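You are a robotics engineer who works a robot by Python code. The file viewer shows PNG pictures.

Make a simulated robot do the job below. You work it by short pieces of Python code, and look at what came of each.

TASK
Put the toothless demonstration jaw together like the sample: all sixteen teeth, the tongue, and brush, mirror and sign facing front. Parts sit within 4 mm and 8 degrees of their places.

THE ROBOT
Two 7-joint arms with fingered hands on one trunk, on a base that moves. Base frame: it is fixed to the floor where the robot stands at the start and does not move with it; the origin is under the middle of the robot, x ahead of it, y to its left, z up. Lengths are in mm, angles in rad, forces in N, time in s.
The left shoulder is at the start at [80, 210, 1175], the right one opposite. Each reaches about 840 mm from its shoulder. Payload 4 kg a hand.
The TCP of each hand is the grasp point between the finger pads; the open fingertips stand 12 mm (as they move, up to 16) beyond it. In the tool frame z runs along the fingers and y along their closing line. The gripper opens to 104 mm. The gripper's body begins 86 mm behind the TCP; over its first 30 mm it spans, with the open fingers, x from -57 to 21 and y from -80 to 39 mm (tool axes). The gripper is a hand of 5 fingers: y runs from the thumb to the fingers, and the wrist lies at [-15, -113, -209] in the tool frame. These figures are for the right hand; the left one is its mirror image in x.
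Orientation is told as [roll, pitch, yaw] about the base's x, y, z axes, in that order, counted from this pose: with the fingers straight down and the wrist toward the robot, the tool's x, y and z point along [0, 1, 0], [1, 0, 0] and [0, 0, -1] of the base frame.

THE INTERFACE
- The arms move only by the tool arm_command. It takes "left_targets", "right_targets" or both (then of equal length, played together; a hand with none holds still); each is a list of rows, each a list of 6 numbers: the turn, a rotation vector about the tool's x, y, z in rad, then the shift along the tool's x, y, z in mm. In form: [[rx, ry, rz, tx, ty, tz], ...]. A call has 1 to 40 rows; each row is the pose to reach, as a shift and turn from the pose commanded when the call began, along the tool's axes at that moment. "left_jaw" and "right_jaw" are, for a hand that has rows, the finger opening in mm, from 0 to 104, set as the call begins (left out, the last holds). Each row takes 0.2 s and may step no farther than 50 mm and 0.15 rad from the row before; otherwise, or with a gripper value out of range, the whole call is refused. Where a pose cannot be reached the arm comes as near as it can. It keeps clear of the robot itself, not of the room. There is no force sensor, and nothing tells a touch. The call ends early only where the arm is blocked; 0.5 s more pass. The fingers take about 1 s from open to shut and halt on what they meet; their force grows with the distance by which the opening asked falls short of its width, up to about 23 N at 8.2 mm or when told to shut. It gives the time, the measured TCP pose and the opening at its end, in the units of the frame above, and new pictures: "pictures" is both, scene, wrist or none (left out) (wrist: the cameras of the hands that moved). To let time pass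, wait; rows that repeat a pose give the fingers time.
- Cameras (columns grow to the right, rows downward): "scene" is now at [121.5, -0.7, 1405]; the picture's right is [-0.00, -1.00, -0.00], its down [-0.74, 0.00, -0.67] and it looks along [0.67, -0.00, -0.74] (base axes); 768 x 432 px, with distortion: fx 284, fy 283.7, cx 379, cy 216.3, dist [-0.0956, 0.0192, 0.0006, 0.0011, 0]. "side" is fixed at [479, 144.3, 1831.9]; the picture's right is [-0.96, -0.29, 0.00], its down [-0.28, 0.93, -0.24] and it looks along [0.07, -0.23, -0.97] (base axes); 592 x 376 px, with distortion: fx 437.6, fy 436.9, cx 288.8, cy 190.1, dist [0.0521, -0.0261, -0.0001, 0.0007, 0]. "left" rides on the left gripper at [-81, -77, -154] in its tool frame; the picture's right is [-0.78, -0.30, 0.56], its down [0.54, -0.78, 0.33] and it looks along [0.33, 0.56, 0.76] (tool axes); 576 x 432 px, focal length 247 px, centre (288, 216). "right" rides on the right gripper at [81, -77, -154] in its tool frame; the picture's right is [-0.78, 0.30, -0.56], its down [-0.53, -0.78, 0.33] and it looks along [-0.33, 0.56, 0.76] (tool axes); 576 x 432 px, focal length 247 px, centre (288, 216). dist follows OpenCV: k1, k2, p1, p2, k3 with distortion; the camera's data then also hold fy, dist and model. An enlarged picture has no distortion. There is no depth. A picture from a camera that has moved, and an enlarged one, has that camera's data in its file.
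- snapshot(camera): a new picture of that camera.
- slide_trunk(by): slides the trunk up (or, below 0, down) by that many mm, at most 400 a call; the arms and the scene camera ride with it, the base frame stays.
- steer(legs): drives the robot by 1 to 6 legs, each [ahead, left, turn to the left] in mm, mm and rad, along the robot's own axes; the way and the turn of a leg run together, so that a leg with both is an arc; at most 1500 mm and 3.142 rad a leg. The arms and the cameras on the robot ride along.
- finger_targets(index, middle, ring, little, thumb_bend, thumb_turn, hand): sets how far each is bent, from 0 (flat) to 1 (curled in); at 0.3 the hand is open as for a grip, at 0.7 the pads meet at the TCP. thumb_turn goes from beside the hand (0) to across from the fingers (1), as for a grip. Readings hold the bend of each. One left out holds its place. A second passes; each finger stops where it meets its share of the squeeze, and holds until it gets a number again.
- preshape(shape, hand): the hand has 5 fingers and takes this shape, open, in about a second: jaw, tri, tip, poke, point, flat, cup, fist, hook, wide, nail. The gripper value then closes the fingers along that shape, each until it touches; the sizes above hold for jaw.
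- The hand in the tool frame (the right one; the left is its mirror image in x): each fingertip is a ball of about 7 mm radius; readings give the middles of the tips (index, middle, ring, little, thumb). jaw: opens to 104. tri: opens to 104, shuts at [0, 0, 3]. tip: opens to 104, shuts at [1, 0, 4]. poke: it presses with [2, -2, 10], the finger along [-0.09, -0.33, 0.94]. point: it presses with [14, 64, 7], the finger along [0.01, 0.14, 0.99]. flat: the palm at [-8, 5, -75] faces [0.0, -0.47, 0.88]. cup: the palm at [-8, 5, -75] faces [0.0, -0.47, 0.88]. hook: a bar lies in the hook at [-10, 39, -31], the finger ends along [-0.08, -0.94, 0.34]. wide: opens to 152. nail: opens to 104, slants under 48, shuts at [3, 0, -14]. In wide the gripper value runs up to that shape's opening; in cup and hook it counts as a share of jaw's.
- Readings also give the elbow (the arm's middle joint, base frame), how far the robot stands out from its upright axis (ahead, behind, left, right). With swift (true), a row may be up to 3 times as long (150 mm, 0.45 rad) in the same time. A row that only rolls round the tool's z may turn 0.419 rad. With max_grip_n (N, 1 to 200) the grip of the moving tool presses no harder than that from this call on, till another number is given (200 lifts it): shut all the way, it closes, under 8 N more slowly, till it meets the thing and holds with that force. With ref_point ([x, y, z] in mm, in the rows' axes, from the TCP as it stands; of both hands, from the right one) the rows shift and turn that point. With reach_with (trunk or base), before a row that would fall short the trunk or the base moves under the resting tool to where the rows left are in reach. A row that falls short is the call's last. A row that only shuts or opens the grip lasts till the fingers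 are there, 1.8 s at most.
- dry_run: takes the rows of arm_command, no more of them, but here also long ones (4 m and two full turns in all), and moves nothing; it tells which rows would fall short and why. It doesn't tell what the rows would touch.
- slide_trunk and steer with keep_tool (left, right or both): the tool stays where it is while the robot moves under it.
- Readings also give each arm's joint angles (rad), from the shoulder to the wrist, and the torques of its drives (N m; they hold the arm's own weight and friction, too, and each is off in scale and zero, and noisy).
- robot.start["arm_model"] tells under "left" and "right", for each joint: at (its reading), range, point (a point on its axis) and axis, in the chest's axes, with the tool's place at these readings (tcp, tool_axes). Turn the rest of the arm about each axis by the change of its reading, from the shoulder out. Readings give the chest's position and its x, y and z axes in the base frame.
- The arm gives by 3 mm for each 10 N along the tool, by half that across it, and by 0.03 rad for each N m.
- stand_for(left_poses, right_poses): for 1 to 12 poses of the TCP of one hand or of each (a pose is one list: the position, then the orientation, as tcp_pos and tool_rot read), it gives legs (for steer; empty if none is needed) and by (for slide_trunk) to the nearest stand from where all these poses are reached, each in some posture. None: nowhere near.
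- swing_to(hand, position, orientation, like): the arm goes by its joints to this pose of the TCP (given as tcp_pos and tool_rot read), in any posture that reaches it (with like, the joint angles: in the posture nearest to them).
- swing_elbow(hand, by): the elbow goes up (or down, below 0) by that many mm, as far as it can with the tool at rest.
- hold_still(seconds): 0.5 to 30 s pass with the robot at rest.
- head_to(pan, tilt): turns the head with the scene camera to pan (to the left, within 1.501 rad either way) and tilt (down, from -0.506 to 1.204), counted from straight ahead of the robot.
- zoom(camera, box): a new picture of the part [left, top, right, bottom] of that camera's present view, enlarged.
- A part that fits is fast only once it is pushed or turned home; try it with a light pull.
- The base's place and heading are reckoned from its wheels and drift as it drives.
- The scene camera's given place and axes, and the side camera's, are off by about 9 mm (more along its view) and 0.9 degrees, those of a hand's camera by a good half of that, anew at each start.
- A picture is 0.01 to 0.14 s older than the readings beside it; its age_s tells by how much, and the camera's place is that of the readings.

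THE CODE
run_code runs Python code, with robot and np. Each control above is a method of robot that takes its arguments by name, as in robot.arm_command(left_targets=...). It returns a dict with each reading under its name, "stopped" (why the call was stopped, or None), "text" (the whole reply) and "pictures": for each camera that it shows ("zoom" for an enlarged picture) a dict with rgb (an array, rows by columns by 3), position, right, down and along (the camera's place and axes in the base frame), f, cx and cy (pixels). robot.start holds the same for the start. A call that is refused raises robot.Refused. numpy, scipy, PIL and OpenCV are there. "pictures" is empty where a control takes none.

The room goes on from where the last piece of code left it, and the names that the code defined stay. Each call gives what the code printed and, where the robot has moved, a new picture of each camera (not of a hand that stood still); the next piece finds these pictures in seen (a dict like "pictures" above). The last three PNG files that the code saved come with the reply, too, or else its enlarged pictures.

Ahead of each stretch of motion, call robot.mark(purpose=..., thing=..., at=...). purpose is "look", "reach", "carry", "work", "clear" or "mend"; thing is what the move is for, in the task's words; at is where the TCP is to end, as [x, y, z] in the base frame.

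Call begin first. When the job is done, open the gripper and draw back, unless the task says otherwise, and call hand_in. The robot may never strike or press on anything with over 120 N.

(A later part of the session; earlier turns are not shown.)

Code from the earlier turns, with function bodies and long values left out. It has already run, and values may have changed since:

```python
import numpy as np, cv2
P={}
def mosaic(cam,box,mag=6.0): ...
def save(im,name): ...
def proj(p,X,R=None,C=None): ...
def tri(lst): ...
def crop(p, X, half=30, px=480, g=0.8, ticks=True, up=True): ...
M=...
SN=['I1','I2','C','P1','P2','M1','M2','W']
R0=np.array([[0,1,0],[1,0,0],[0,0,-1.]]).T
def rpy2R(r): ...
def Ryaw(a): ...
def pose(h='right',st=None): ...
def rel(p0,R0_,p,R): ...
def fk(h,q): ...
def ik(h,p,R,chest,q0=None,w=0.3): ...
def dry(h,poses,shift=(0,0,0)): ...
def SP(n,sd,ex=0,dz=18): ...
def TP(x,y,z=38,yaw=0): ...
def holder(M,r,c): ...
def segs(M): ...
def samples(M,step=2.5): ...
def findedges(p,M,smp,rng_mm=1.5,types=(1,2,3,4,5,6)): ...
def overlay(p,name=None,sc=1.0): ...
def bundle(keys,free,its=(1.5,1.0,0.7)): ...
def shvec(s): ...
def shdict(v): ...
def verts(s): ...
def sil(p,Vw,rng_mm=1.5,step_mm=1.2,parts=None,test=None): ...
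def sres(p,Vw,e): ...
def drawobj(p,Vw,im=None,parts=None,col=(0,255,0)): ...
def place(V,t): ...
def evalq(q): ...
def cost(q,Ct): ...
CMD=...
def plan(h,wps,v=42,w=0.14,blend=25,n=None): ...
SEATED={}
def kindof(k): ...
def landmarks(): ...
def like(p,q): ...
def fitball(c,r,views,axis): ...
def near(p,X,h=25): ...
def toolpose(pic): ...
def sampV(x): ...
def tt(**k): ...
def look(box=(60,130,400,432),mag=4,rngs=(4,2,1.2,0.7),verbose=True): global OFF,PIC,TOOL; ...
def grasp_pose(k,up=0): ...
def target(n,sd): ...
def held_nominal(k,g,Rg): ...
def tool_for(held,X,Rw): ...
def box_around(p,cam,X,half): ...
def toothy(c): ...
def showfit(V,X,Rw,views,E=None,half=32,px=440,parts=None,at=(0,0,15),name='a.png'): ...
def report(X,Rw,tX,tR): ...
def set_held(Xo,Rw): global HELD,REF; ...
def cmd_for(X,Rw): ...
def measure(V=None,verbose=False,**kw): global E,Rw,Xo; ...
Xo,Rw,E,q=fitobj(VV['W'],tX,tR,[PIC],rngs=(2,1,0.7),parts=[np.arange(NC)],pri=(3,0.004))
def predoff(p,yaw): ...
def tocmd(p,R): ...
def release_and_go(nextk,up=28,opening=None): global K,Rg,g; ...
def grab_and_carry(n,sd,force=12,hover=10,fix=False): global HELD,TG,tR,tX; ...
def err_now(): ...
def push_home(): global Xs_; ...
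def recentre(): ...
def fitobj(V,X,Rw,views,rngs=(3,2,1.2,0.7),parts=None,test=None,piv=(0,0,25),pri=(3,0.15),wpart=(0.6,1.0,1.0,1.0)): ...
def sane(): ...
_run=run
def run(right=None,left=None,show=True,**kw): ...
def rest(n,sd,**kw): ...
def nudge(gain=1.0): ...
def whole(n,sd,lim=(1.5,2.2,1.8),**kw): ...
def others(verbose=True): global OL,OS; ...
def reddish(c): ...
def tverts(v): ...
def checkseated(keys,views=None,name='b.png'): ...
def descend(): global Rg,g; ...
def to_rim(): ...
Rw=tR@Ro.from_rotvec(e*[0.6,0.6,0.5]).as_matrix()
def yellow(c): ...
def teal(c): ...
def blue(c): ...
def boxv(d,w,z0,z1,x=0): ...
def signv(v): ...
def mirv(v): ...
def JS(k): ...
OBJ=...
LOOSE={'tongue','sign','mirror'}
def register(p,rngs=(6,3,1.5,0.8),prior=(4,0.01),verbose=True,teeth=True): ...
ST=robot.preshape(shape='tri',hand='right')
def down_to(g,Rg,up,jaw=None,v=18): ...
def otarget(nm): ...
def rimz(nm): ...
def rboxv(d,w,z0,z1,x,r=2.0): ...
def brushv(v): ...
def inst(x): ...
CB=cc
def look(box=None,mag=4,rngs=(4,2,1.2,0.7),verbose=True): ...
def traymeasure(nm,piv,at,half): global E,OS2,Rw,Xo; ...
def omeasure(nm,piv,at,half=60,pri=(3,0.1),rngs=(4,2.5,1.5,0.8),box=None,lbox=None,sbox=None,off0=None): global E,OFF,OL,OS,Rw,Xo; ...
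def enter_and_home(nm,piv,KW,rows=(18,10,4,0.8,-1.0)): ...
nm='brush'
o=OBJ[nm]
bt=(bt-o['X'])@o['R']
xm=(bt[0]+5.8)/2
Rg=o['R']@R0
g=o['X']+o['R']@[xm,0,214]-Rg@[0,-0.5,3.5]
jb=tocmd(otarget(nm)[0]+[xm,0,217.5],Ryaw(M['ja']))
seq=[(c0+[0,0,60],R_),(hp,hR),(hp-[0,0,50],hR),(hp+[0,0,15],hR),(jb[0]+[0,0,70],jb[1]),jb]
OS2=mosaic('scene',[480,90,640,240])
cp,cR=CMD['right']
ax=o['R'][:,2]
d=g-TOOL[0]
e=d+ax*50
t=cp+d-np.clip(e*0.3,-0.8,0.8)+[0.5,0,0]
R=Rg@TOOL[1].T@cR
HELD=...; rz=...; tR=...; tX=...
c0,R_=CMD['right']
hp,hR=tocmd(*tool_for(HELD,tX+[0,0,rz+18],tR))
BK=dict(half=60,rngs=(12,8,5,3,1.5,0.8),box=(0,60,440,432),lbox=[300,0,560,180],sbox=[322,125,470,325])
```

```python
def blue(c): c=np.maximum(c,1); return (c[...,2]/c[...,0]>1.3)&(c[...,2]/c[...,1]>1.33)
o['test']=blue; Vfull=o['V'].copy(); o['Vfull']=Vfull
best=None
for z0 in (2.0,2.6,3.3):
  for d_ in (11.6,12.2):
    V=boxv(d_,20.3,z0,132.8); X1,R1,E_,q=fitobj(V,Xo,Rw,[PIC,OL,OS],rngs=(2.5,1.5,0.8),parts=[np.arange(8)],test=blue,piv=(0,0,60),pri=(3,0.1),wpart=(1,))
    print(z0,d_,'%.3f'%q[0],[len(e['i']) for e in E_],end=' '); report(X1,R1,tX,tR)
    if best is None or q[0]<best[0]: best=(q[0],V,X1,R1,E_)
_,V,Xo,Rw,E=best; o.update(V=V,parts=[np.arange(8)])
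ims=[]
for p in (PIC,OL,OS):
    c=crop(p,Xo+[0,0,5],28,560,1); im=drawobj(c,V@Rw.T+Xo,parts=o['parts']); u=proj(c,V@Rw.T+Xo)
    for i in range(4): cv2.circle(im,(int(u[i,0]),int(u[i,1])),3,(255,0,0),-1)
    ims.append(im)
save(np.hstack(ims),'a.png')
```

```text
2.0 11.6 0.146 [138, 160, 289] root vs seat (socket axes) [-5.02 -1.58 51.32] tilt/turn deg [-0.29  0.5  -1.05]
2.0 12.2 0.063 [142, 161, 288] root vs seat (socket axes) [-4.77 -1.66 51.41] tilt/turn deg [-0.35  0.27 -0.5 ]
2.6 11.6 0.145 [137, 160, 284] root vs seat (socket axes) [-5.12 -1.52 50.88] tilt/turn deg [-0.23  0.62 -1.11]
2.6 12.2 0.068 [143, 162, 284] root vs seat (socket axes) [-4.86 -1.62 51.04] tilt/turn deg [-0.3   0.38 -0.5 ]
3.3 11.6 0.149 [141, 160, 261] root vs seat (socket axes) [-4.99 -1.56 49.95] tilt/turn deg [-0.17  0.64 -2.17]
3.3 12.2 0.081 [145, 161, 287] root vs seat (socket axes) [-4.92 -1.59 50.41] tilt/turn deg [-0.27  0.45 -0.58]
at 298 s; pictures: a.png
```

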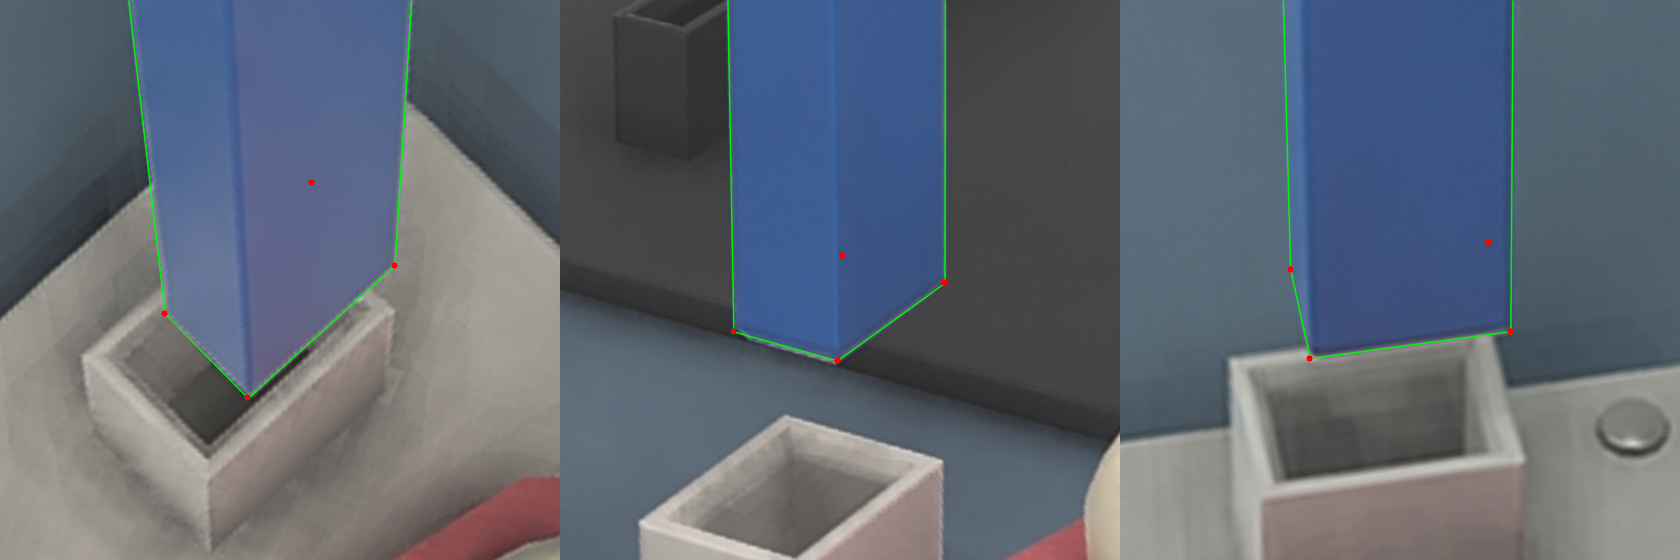

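```python
set_held(Xo,Rw); BK=dict(BK,rngs=(5,3,1.5,0.8),half=50)
run(right=plan('right',[cmd_for(tX+[-0.2,0,rz+9],tR),cmd_for(tX+[-0.2,0,rz+3],tR)],v=6,w=0.04,blend=3))
omeasure(nm,(0,0,100),(0,0,20),**BK); e,a=err_now()
if np.abs(e[:2]).max()<1.8 and np.abs(a).max()<2: enter_and_home(nm,(0,0,100),BK,rows=(17,9,3.5,0.5))
```

```text
right 4 rows t 299.3 cmd [ 753.84  124.59 1076.45] read-cmd [-2.94 -0.89  1.05] [-0.28  0.03 -0.16] gap 21.2 tips [9.5, 18.5, 3.4] [-0.2, -18.5, 2.9] margin 0.46 elbow [506.1, -142.8, 1190.4]
reg right [  0  19  19  38 103  24] 272 med 0.21 inl 0.99 [ 1.    1.45 -0.09] [-0.28 -0.18 -0.41]
TCP [ 759.77  125.49 1071.77] off [ 5.93  0.9  -4.68] rot err deg [-0.28 -0.18 -0.41]
reg left [14  3  8 10 40 74] 235 med 0.35 inl 0.92 [0.9  0.02 1.07] [-0.02  0.06 -0.02]
reg scene [ 3  7 30 59 11 21] 314 med 0.27 inl 0.99 [1.09 0.2  2.5 ] [0.02 0.07 0.04]
fit 0.04 [0.04 0.02 0.06] [0.02 0.03 0.14] [[128, 0], [196, 0], [285, 0]]
root vs seat (socket axes) [ 1.39 -1.06 35.26] tilt/turn deg [-0.31 -0.19  0.05]
rim at 31.5 slip in hand [ 0.07 -0.04 -0.16] [-0.    0.01  0.  ]
reg right [  0  15  19  39 103  20] 264 med 0.20 inl 1.00 [-1.71  0.48 -2.13] [-0.15 -0.3  -0.34]
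TCP [ 757.97  124.97 1060.54] off [ 4.6   0.46 -6.15] rot err deg [-0.15 -0.3  -0.34]
reg left [12  3  8  9 42 73] 242 med 0.37 inl 0.94 [ 0.94 -0.06  1.04] [-0.02  0.05 -0.01]
reg scene [ 3  7 30 59 11 19] 315 med 0.27 inl 0.99 [1.18 0.2  2.5 ] [0.01 0.08 0.04]
fit 0.06 [0.05 0.03 0.09] [0.03 0.05 0.15] [[122, 0], [204, 0], [252, 0]]
root vs seat (socket axes) [-0.06 -0.32 27.56] tilt/turn deg [-0.06 -0.45  0.09]
rim at 31.5 slip in hand [-0.37  0.62 -3.55] [-0.32 -0.21 -0.03]
reg right [ 0 14 15 36 94 26] 226 med 0.22 inl 0.98 [0.17 1.54 2.37] [-0.22 -0.38 -0.22]
TCP [ 761.04  125.6  1036.77] off [ 5.56  1.04 -2.91] rot err deg [-0.22 -0.38 -0.22]
reg left [13  3  8 10 45 75] 233 med 0.36 inl 0.90 [ 0.11 -0.09  1.47] [0.01 0.01 0.  ]
reg scene [ 3  7 30 60 11 14] 316 med 0.26 inl 0.98 [0.36 0.4  2.81] [0.   0.05 0.04]
fit 0.05 [0.04 0.03 0.12] [0.04 0.06 0.15] [[108, 0], [204, 0], [202, 0]]
root vs seat (socket axes) [0.49 0.34 0.53] tilt/turn deg [0.   0.42 0.05]
rim at 31.5 slip in hand [-0.04 -1.16  3.22] [0.49 0.08 0.08]
[-1.16, 15.33, 5.34, 0.21, -0.67, 0.44, -0.06]
at 301 s; pictures: scene, right, side, a.png
```

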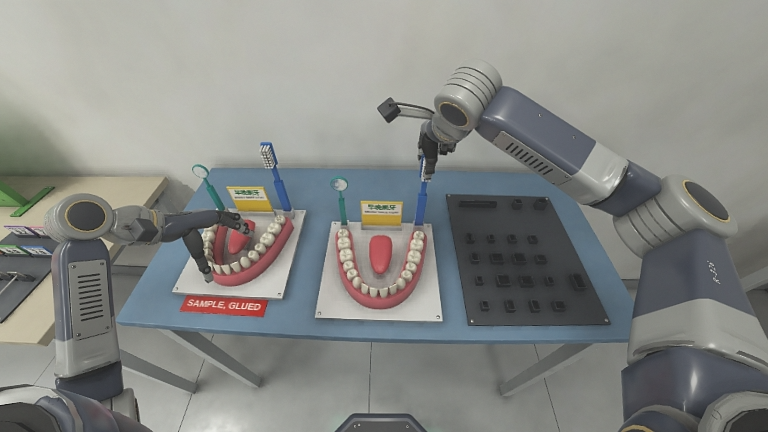

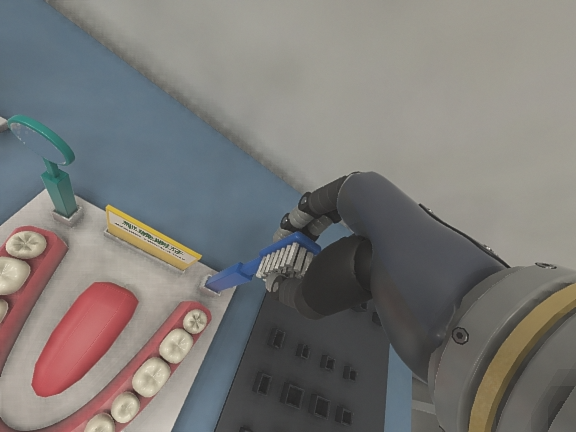

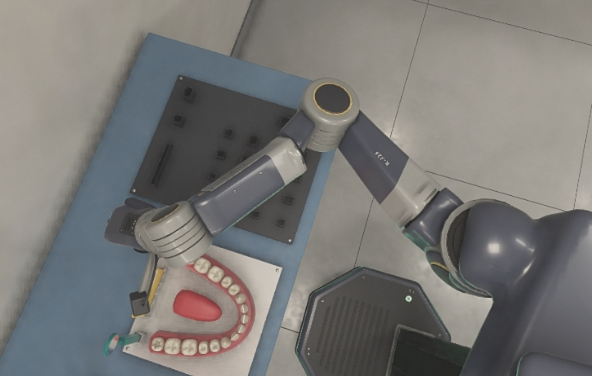

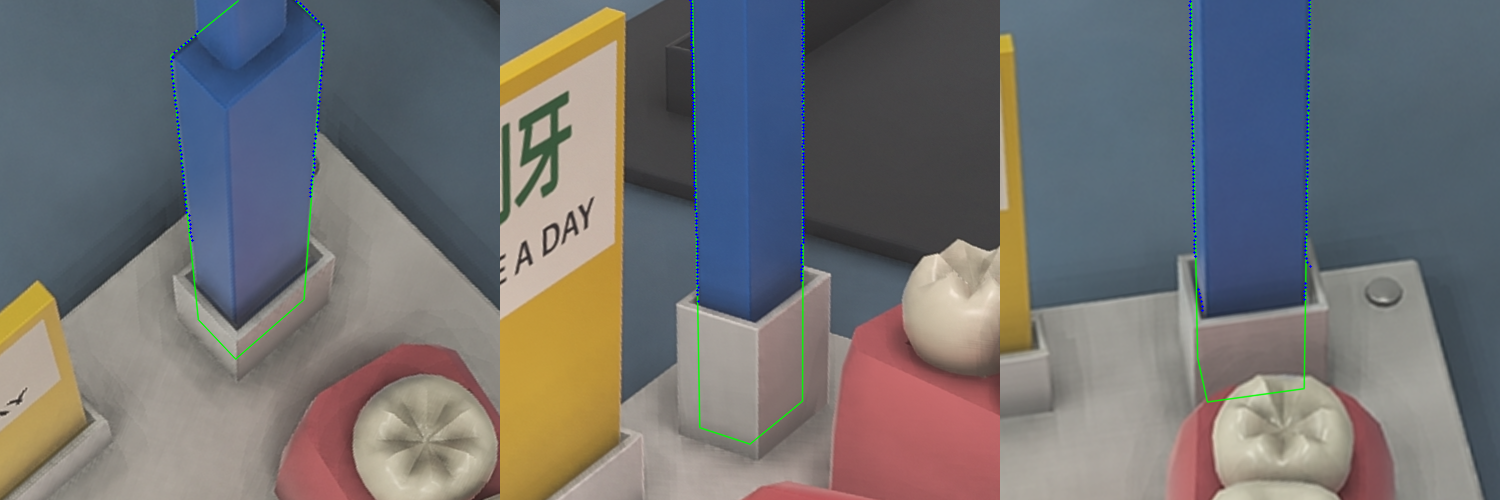

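```python
OBJ['brush'].update(X=tX.copy(),R=tR.copy())
c0,R_=CMD['right']; end=np.array([590.,-110,1080])
robot.mark(purpose='clear',thing='brush',at=list(end))
run(right=[CMD['right']],right_jaw=56,show=False)
run(right=plan('right',[(c0+[0,0,68],R_),(end,Ryaw(0))],v=[26,42],blend=14),right_jaw=80)
OL=mosaic('left',[250,0,576,200]); OL['R'],OL['C']=P['l2']['R'].copy(),P['l2']['C'].copy(); register(OL,(2,1.2,0.7),prior=(1.5,0.003))
OS=mosaic('scene',[165,125,460,330]); OS['R'],OS['C']=P['sc2']['R'].copy(),P['sc2']['C'].copy(); register(OS,(3,2,1.2,0.7),prior=(2,0.004))
OD=mosaic('side',[70,205,290,376]); OD['R'],OD['C']=P['sd1']['R'].copy(),P['sd1']['C'].copy(); register(OD,(2,1.2,0.7),prior=(1.5,0.003))
checkseated(sorted(SEATED,key=lambda k:(k[1],SN.index(k[0]))),[OL,OS,OD])
for nm_,piv in [('tongue',(8,0,35)),('sign',(0,0,50)),('mirror',(0,0,90)),('brush',(0,0,80))]:
    o_=OBJ[nm_]; X,R=otarget(nm_); X1,R1,E_,q=fitobj(o_['V'],X,R,[OL,OS,OD],rngs=(5,3,1.5,0.8),parts=o_['parts'],test=o_['test'],piv=piv,pri=(3,0.05),wpart=(1,1))
    print(nm_,'fit %.2f'%q[0],[len(e['i']) for e in E_],end=' '); report(X1,R1,X,R); print('    middle off by',R.T@(X1+R1@piv-X-R@np.array(piv)))
save(OS['rgb'],'a.png')
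```

```text
right 11 rows t 305.7 cmd [ 590. -110. 1080.] read-cmd [-2.9 -1.8 -1.7] [0.34 0.   0.06] gap 81.1 tips [9.1, 47.3, 3.7] [0.1, -47.8, 3.7] margin 0.37 elbow [283.0, -284.7, 1112.1]
reg left [ 7  4  8 14 76 73] 246 med 0.34 inl 0.91 [ 0.14 -1.68  1.57] [ 0.17 -0.04  0.08]
reg scene [ 1  4 21 72  0 30] 316 med 0.28 inl 1.00 [-0.11 -0.85  4.51] [0.06 0.03 0.03]
reg side [ 1  0 23 56 41 33] 453 med 0.31 inl 0.99 [ 0.02 -1.24  0.09] [ 0.06 -0.    0.05]
I1 L fit 0.05 [40, 81, 62] root [0.16 0.53 1.29] deg [ 0.78 -1.37 -0.19]
I2 L fit 0.07 [82, 59, 58] root [ 0.43 -0.14  0.76] deg [ 0.91 -1.06 -1.21]
C L fit 0.07 [96, 66, 68] root [-0.19  0.21  0.41] deg [0.77 0.66 0.58]
P1 L fit 0.08 [101, 59, 92] root [-0.89  0.22  0.35] deg [0.19 0.84 2.32]
P2 L fit 0.07 [89, 55, 94] root [-0.22 -1.55  0.46] deg [-3.46  0.81  3.14]
M1 L fit 0.07 [94, 79, 131] root [-0.5   0.13  0.22] deg [ 0.54  0.22 -0.83]
M2 L fit 0.06 [60, 78, 124] root [ 0.31 -0.38  0.19] deg [-0.36 -0.03 -0.33]
W L fit 0.07 [76, 79, 96] root [ 0.93 -2.42  0.35] deg [-4.77 -2.32 -0.99]
I1 R fit 0.06 [62, 83, 65] root [-0.24  0.22 -0.48] deg [ 0.03 -0.05  1.26]
I2 R fit 0.04 [38, 53, 69] root [ 0.44 -0.   -0.44] deg [-0.49 -0.08 -0.3 ]
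C R fit 0.05 [51, 61, 79] root [-0.4  -0.43  0.25] deg [-0.47  1.25 -0.04]
P1 R fit 0.06 [44, 60, 82] root [ 0.01 -1.62 -0.18] deg [-1.95  0.59  0.05]
P2 R fit 0.06 [58, 54, 88] root [-0.75  0.16 -0.24] deg [-0.31  0.61 -0.25]
M1 R fit 0.06 [58, 81, 121] root [ 1.01 -0.61 -0.07] deg [-0.27 -1.32  0.39]
M2 R fit 0.07 [53, 77, 127] root [ 1.26 -1.22 -0.09] deg [-1.45 -1.85  0.69]
W R fit 0.07 [72, 79, 99] root [-0.43 -0.42 -0.37] deg [-1.   -0.2   0.06]
tongue fit 0.16 [123, 307, 344] root vs seat (socket axes) [-0.13 -3.53  0.56] tilt/turn deg [-4.72  0.63  0.32]
    middle off by [ 0.24 -0.61  0.35]
sign fit 0.07 [364, 286, 209] root vs seat (socket axes) [ 0.29 -0.53  0.98] tilt/turn deg [ 0.07 -2.35  0.03]
    middle off by [-1.76 -0.59  0.94]
mirror fit 0.08 [315, 260, 111] root vs seat (socket axes) [ 0.44 -0.13  0.71] tilt/turn deg [ 0.16 -0.1   0.56]
    middle off by [ 0.29 -0.38  0.71]
brush fit 0.05 [205, 194, 54] root vs seat (socket axes) [0.63 0.32 0.31] tilt/turn deg [ 0.15 -1.42 -0.21]
    middle off by [-1.36  0.11  0.28]
at 306 s; pictures: scene, right, side, a.png
```

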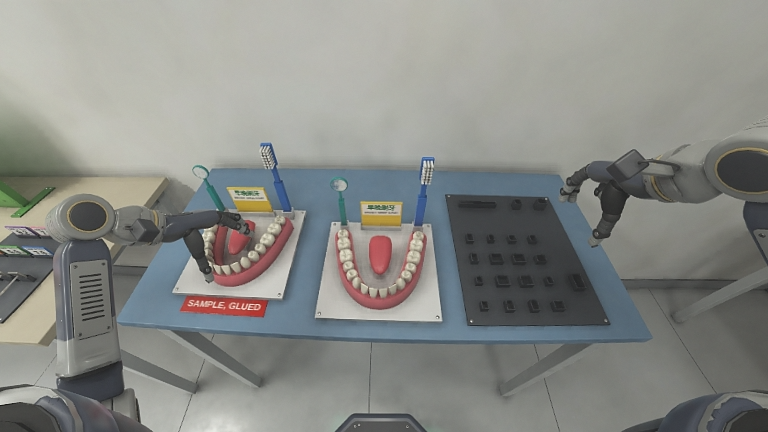

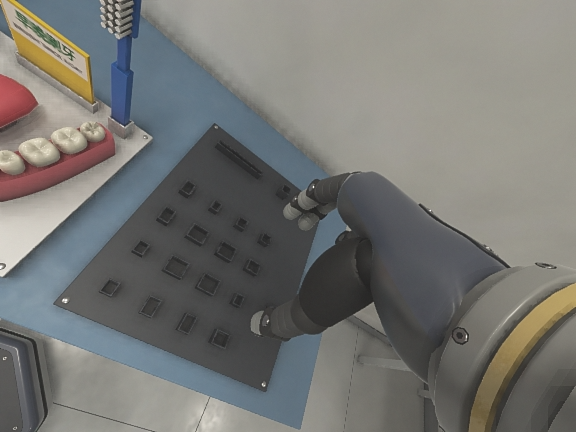

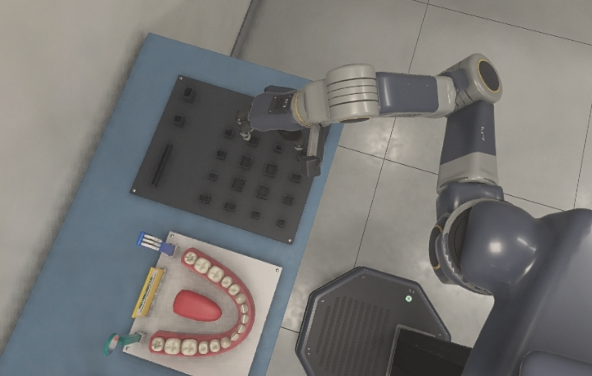

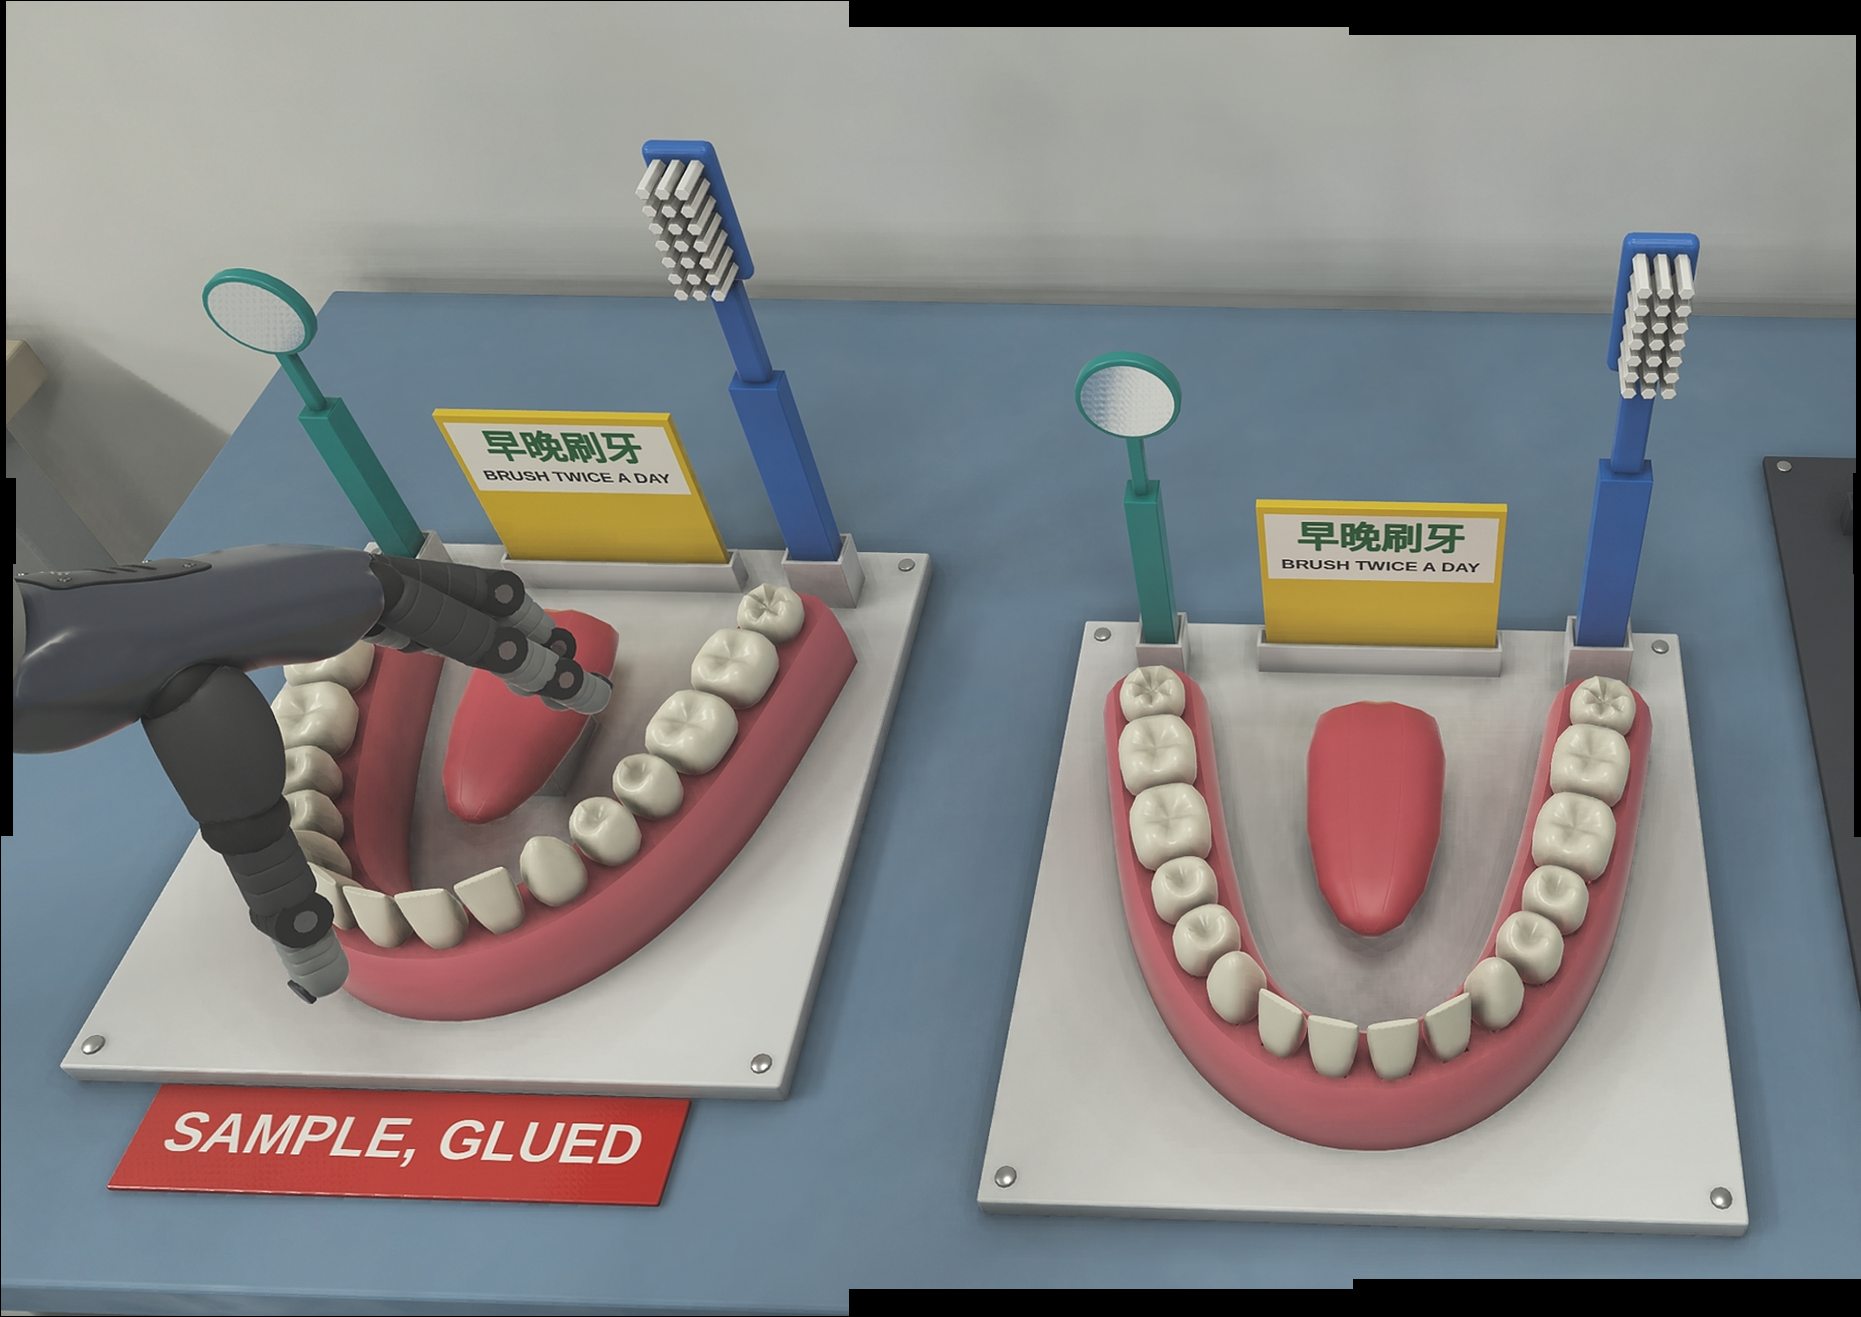

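```python
p0,RL=CMD['left']; endL=np.array([540.,545,1040])
pl=plan('left',[(endL,rpy2R([-0.2,-0.02,-0.25]))],v=30)
print(robot.dry_run(left_targets=[rel(p0,RL,p,R) for p,R in pl])['text'][:120])
robot.mark(purpose='clear',thing='sample',at=list(endL))
_run(left=pl)
z=robot.zoom(camera='scene',box=[165,125,460,330])
```

```text
every row is in reach
left fingertips at the last pose, as now bent (base frame): [[592.0, 524.0, 1040.0], [598.0, 540.0
left 5 rows t 307.1 cmd [ 540.  545. 1040.] read-cmd [-0.3 -0.2 -0.8] [0.21 0.12 0.18] gap 103.8 tips [-6.2, 58.0, 2.5] [0.4, -59.4, 2.1] margin 0.24 elbow [251.1, 673.6, 1009.2]
at 307 s; pictures: scene, left, side, 3302_zoom.png
```

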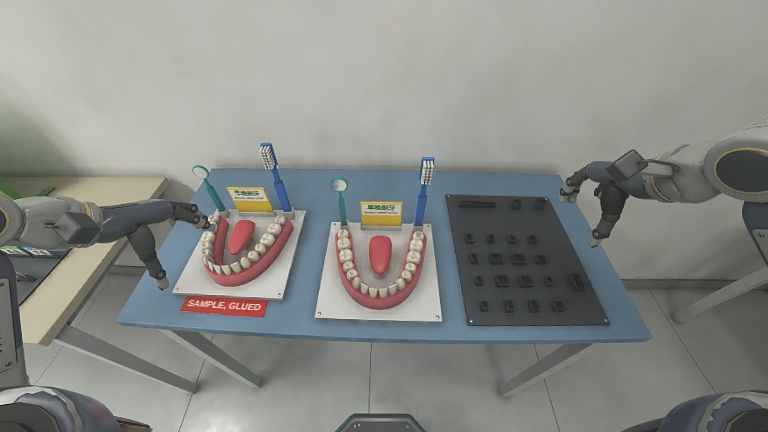

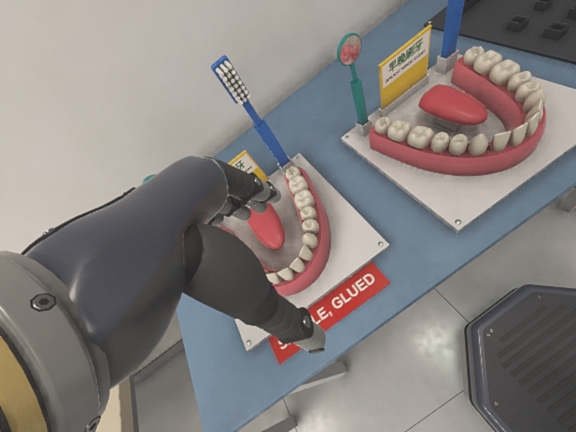

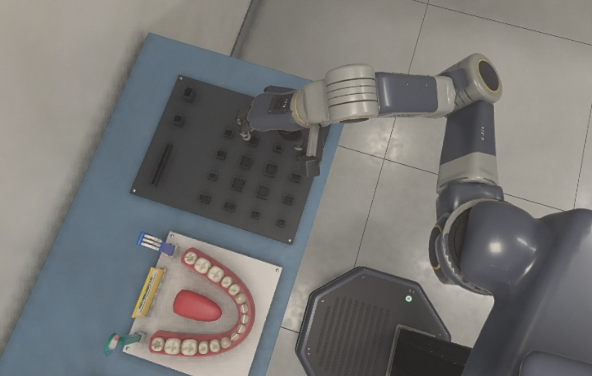

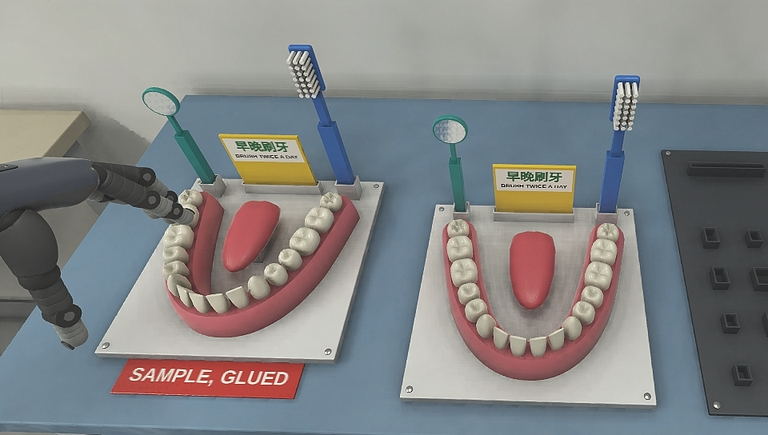

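Request:
hand_in()

```text
Handed in.
```

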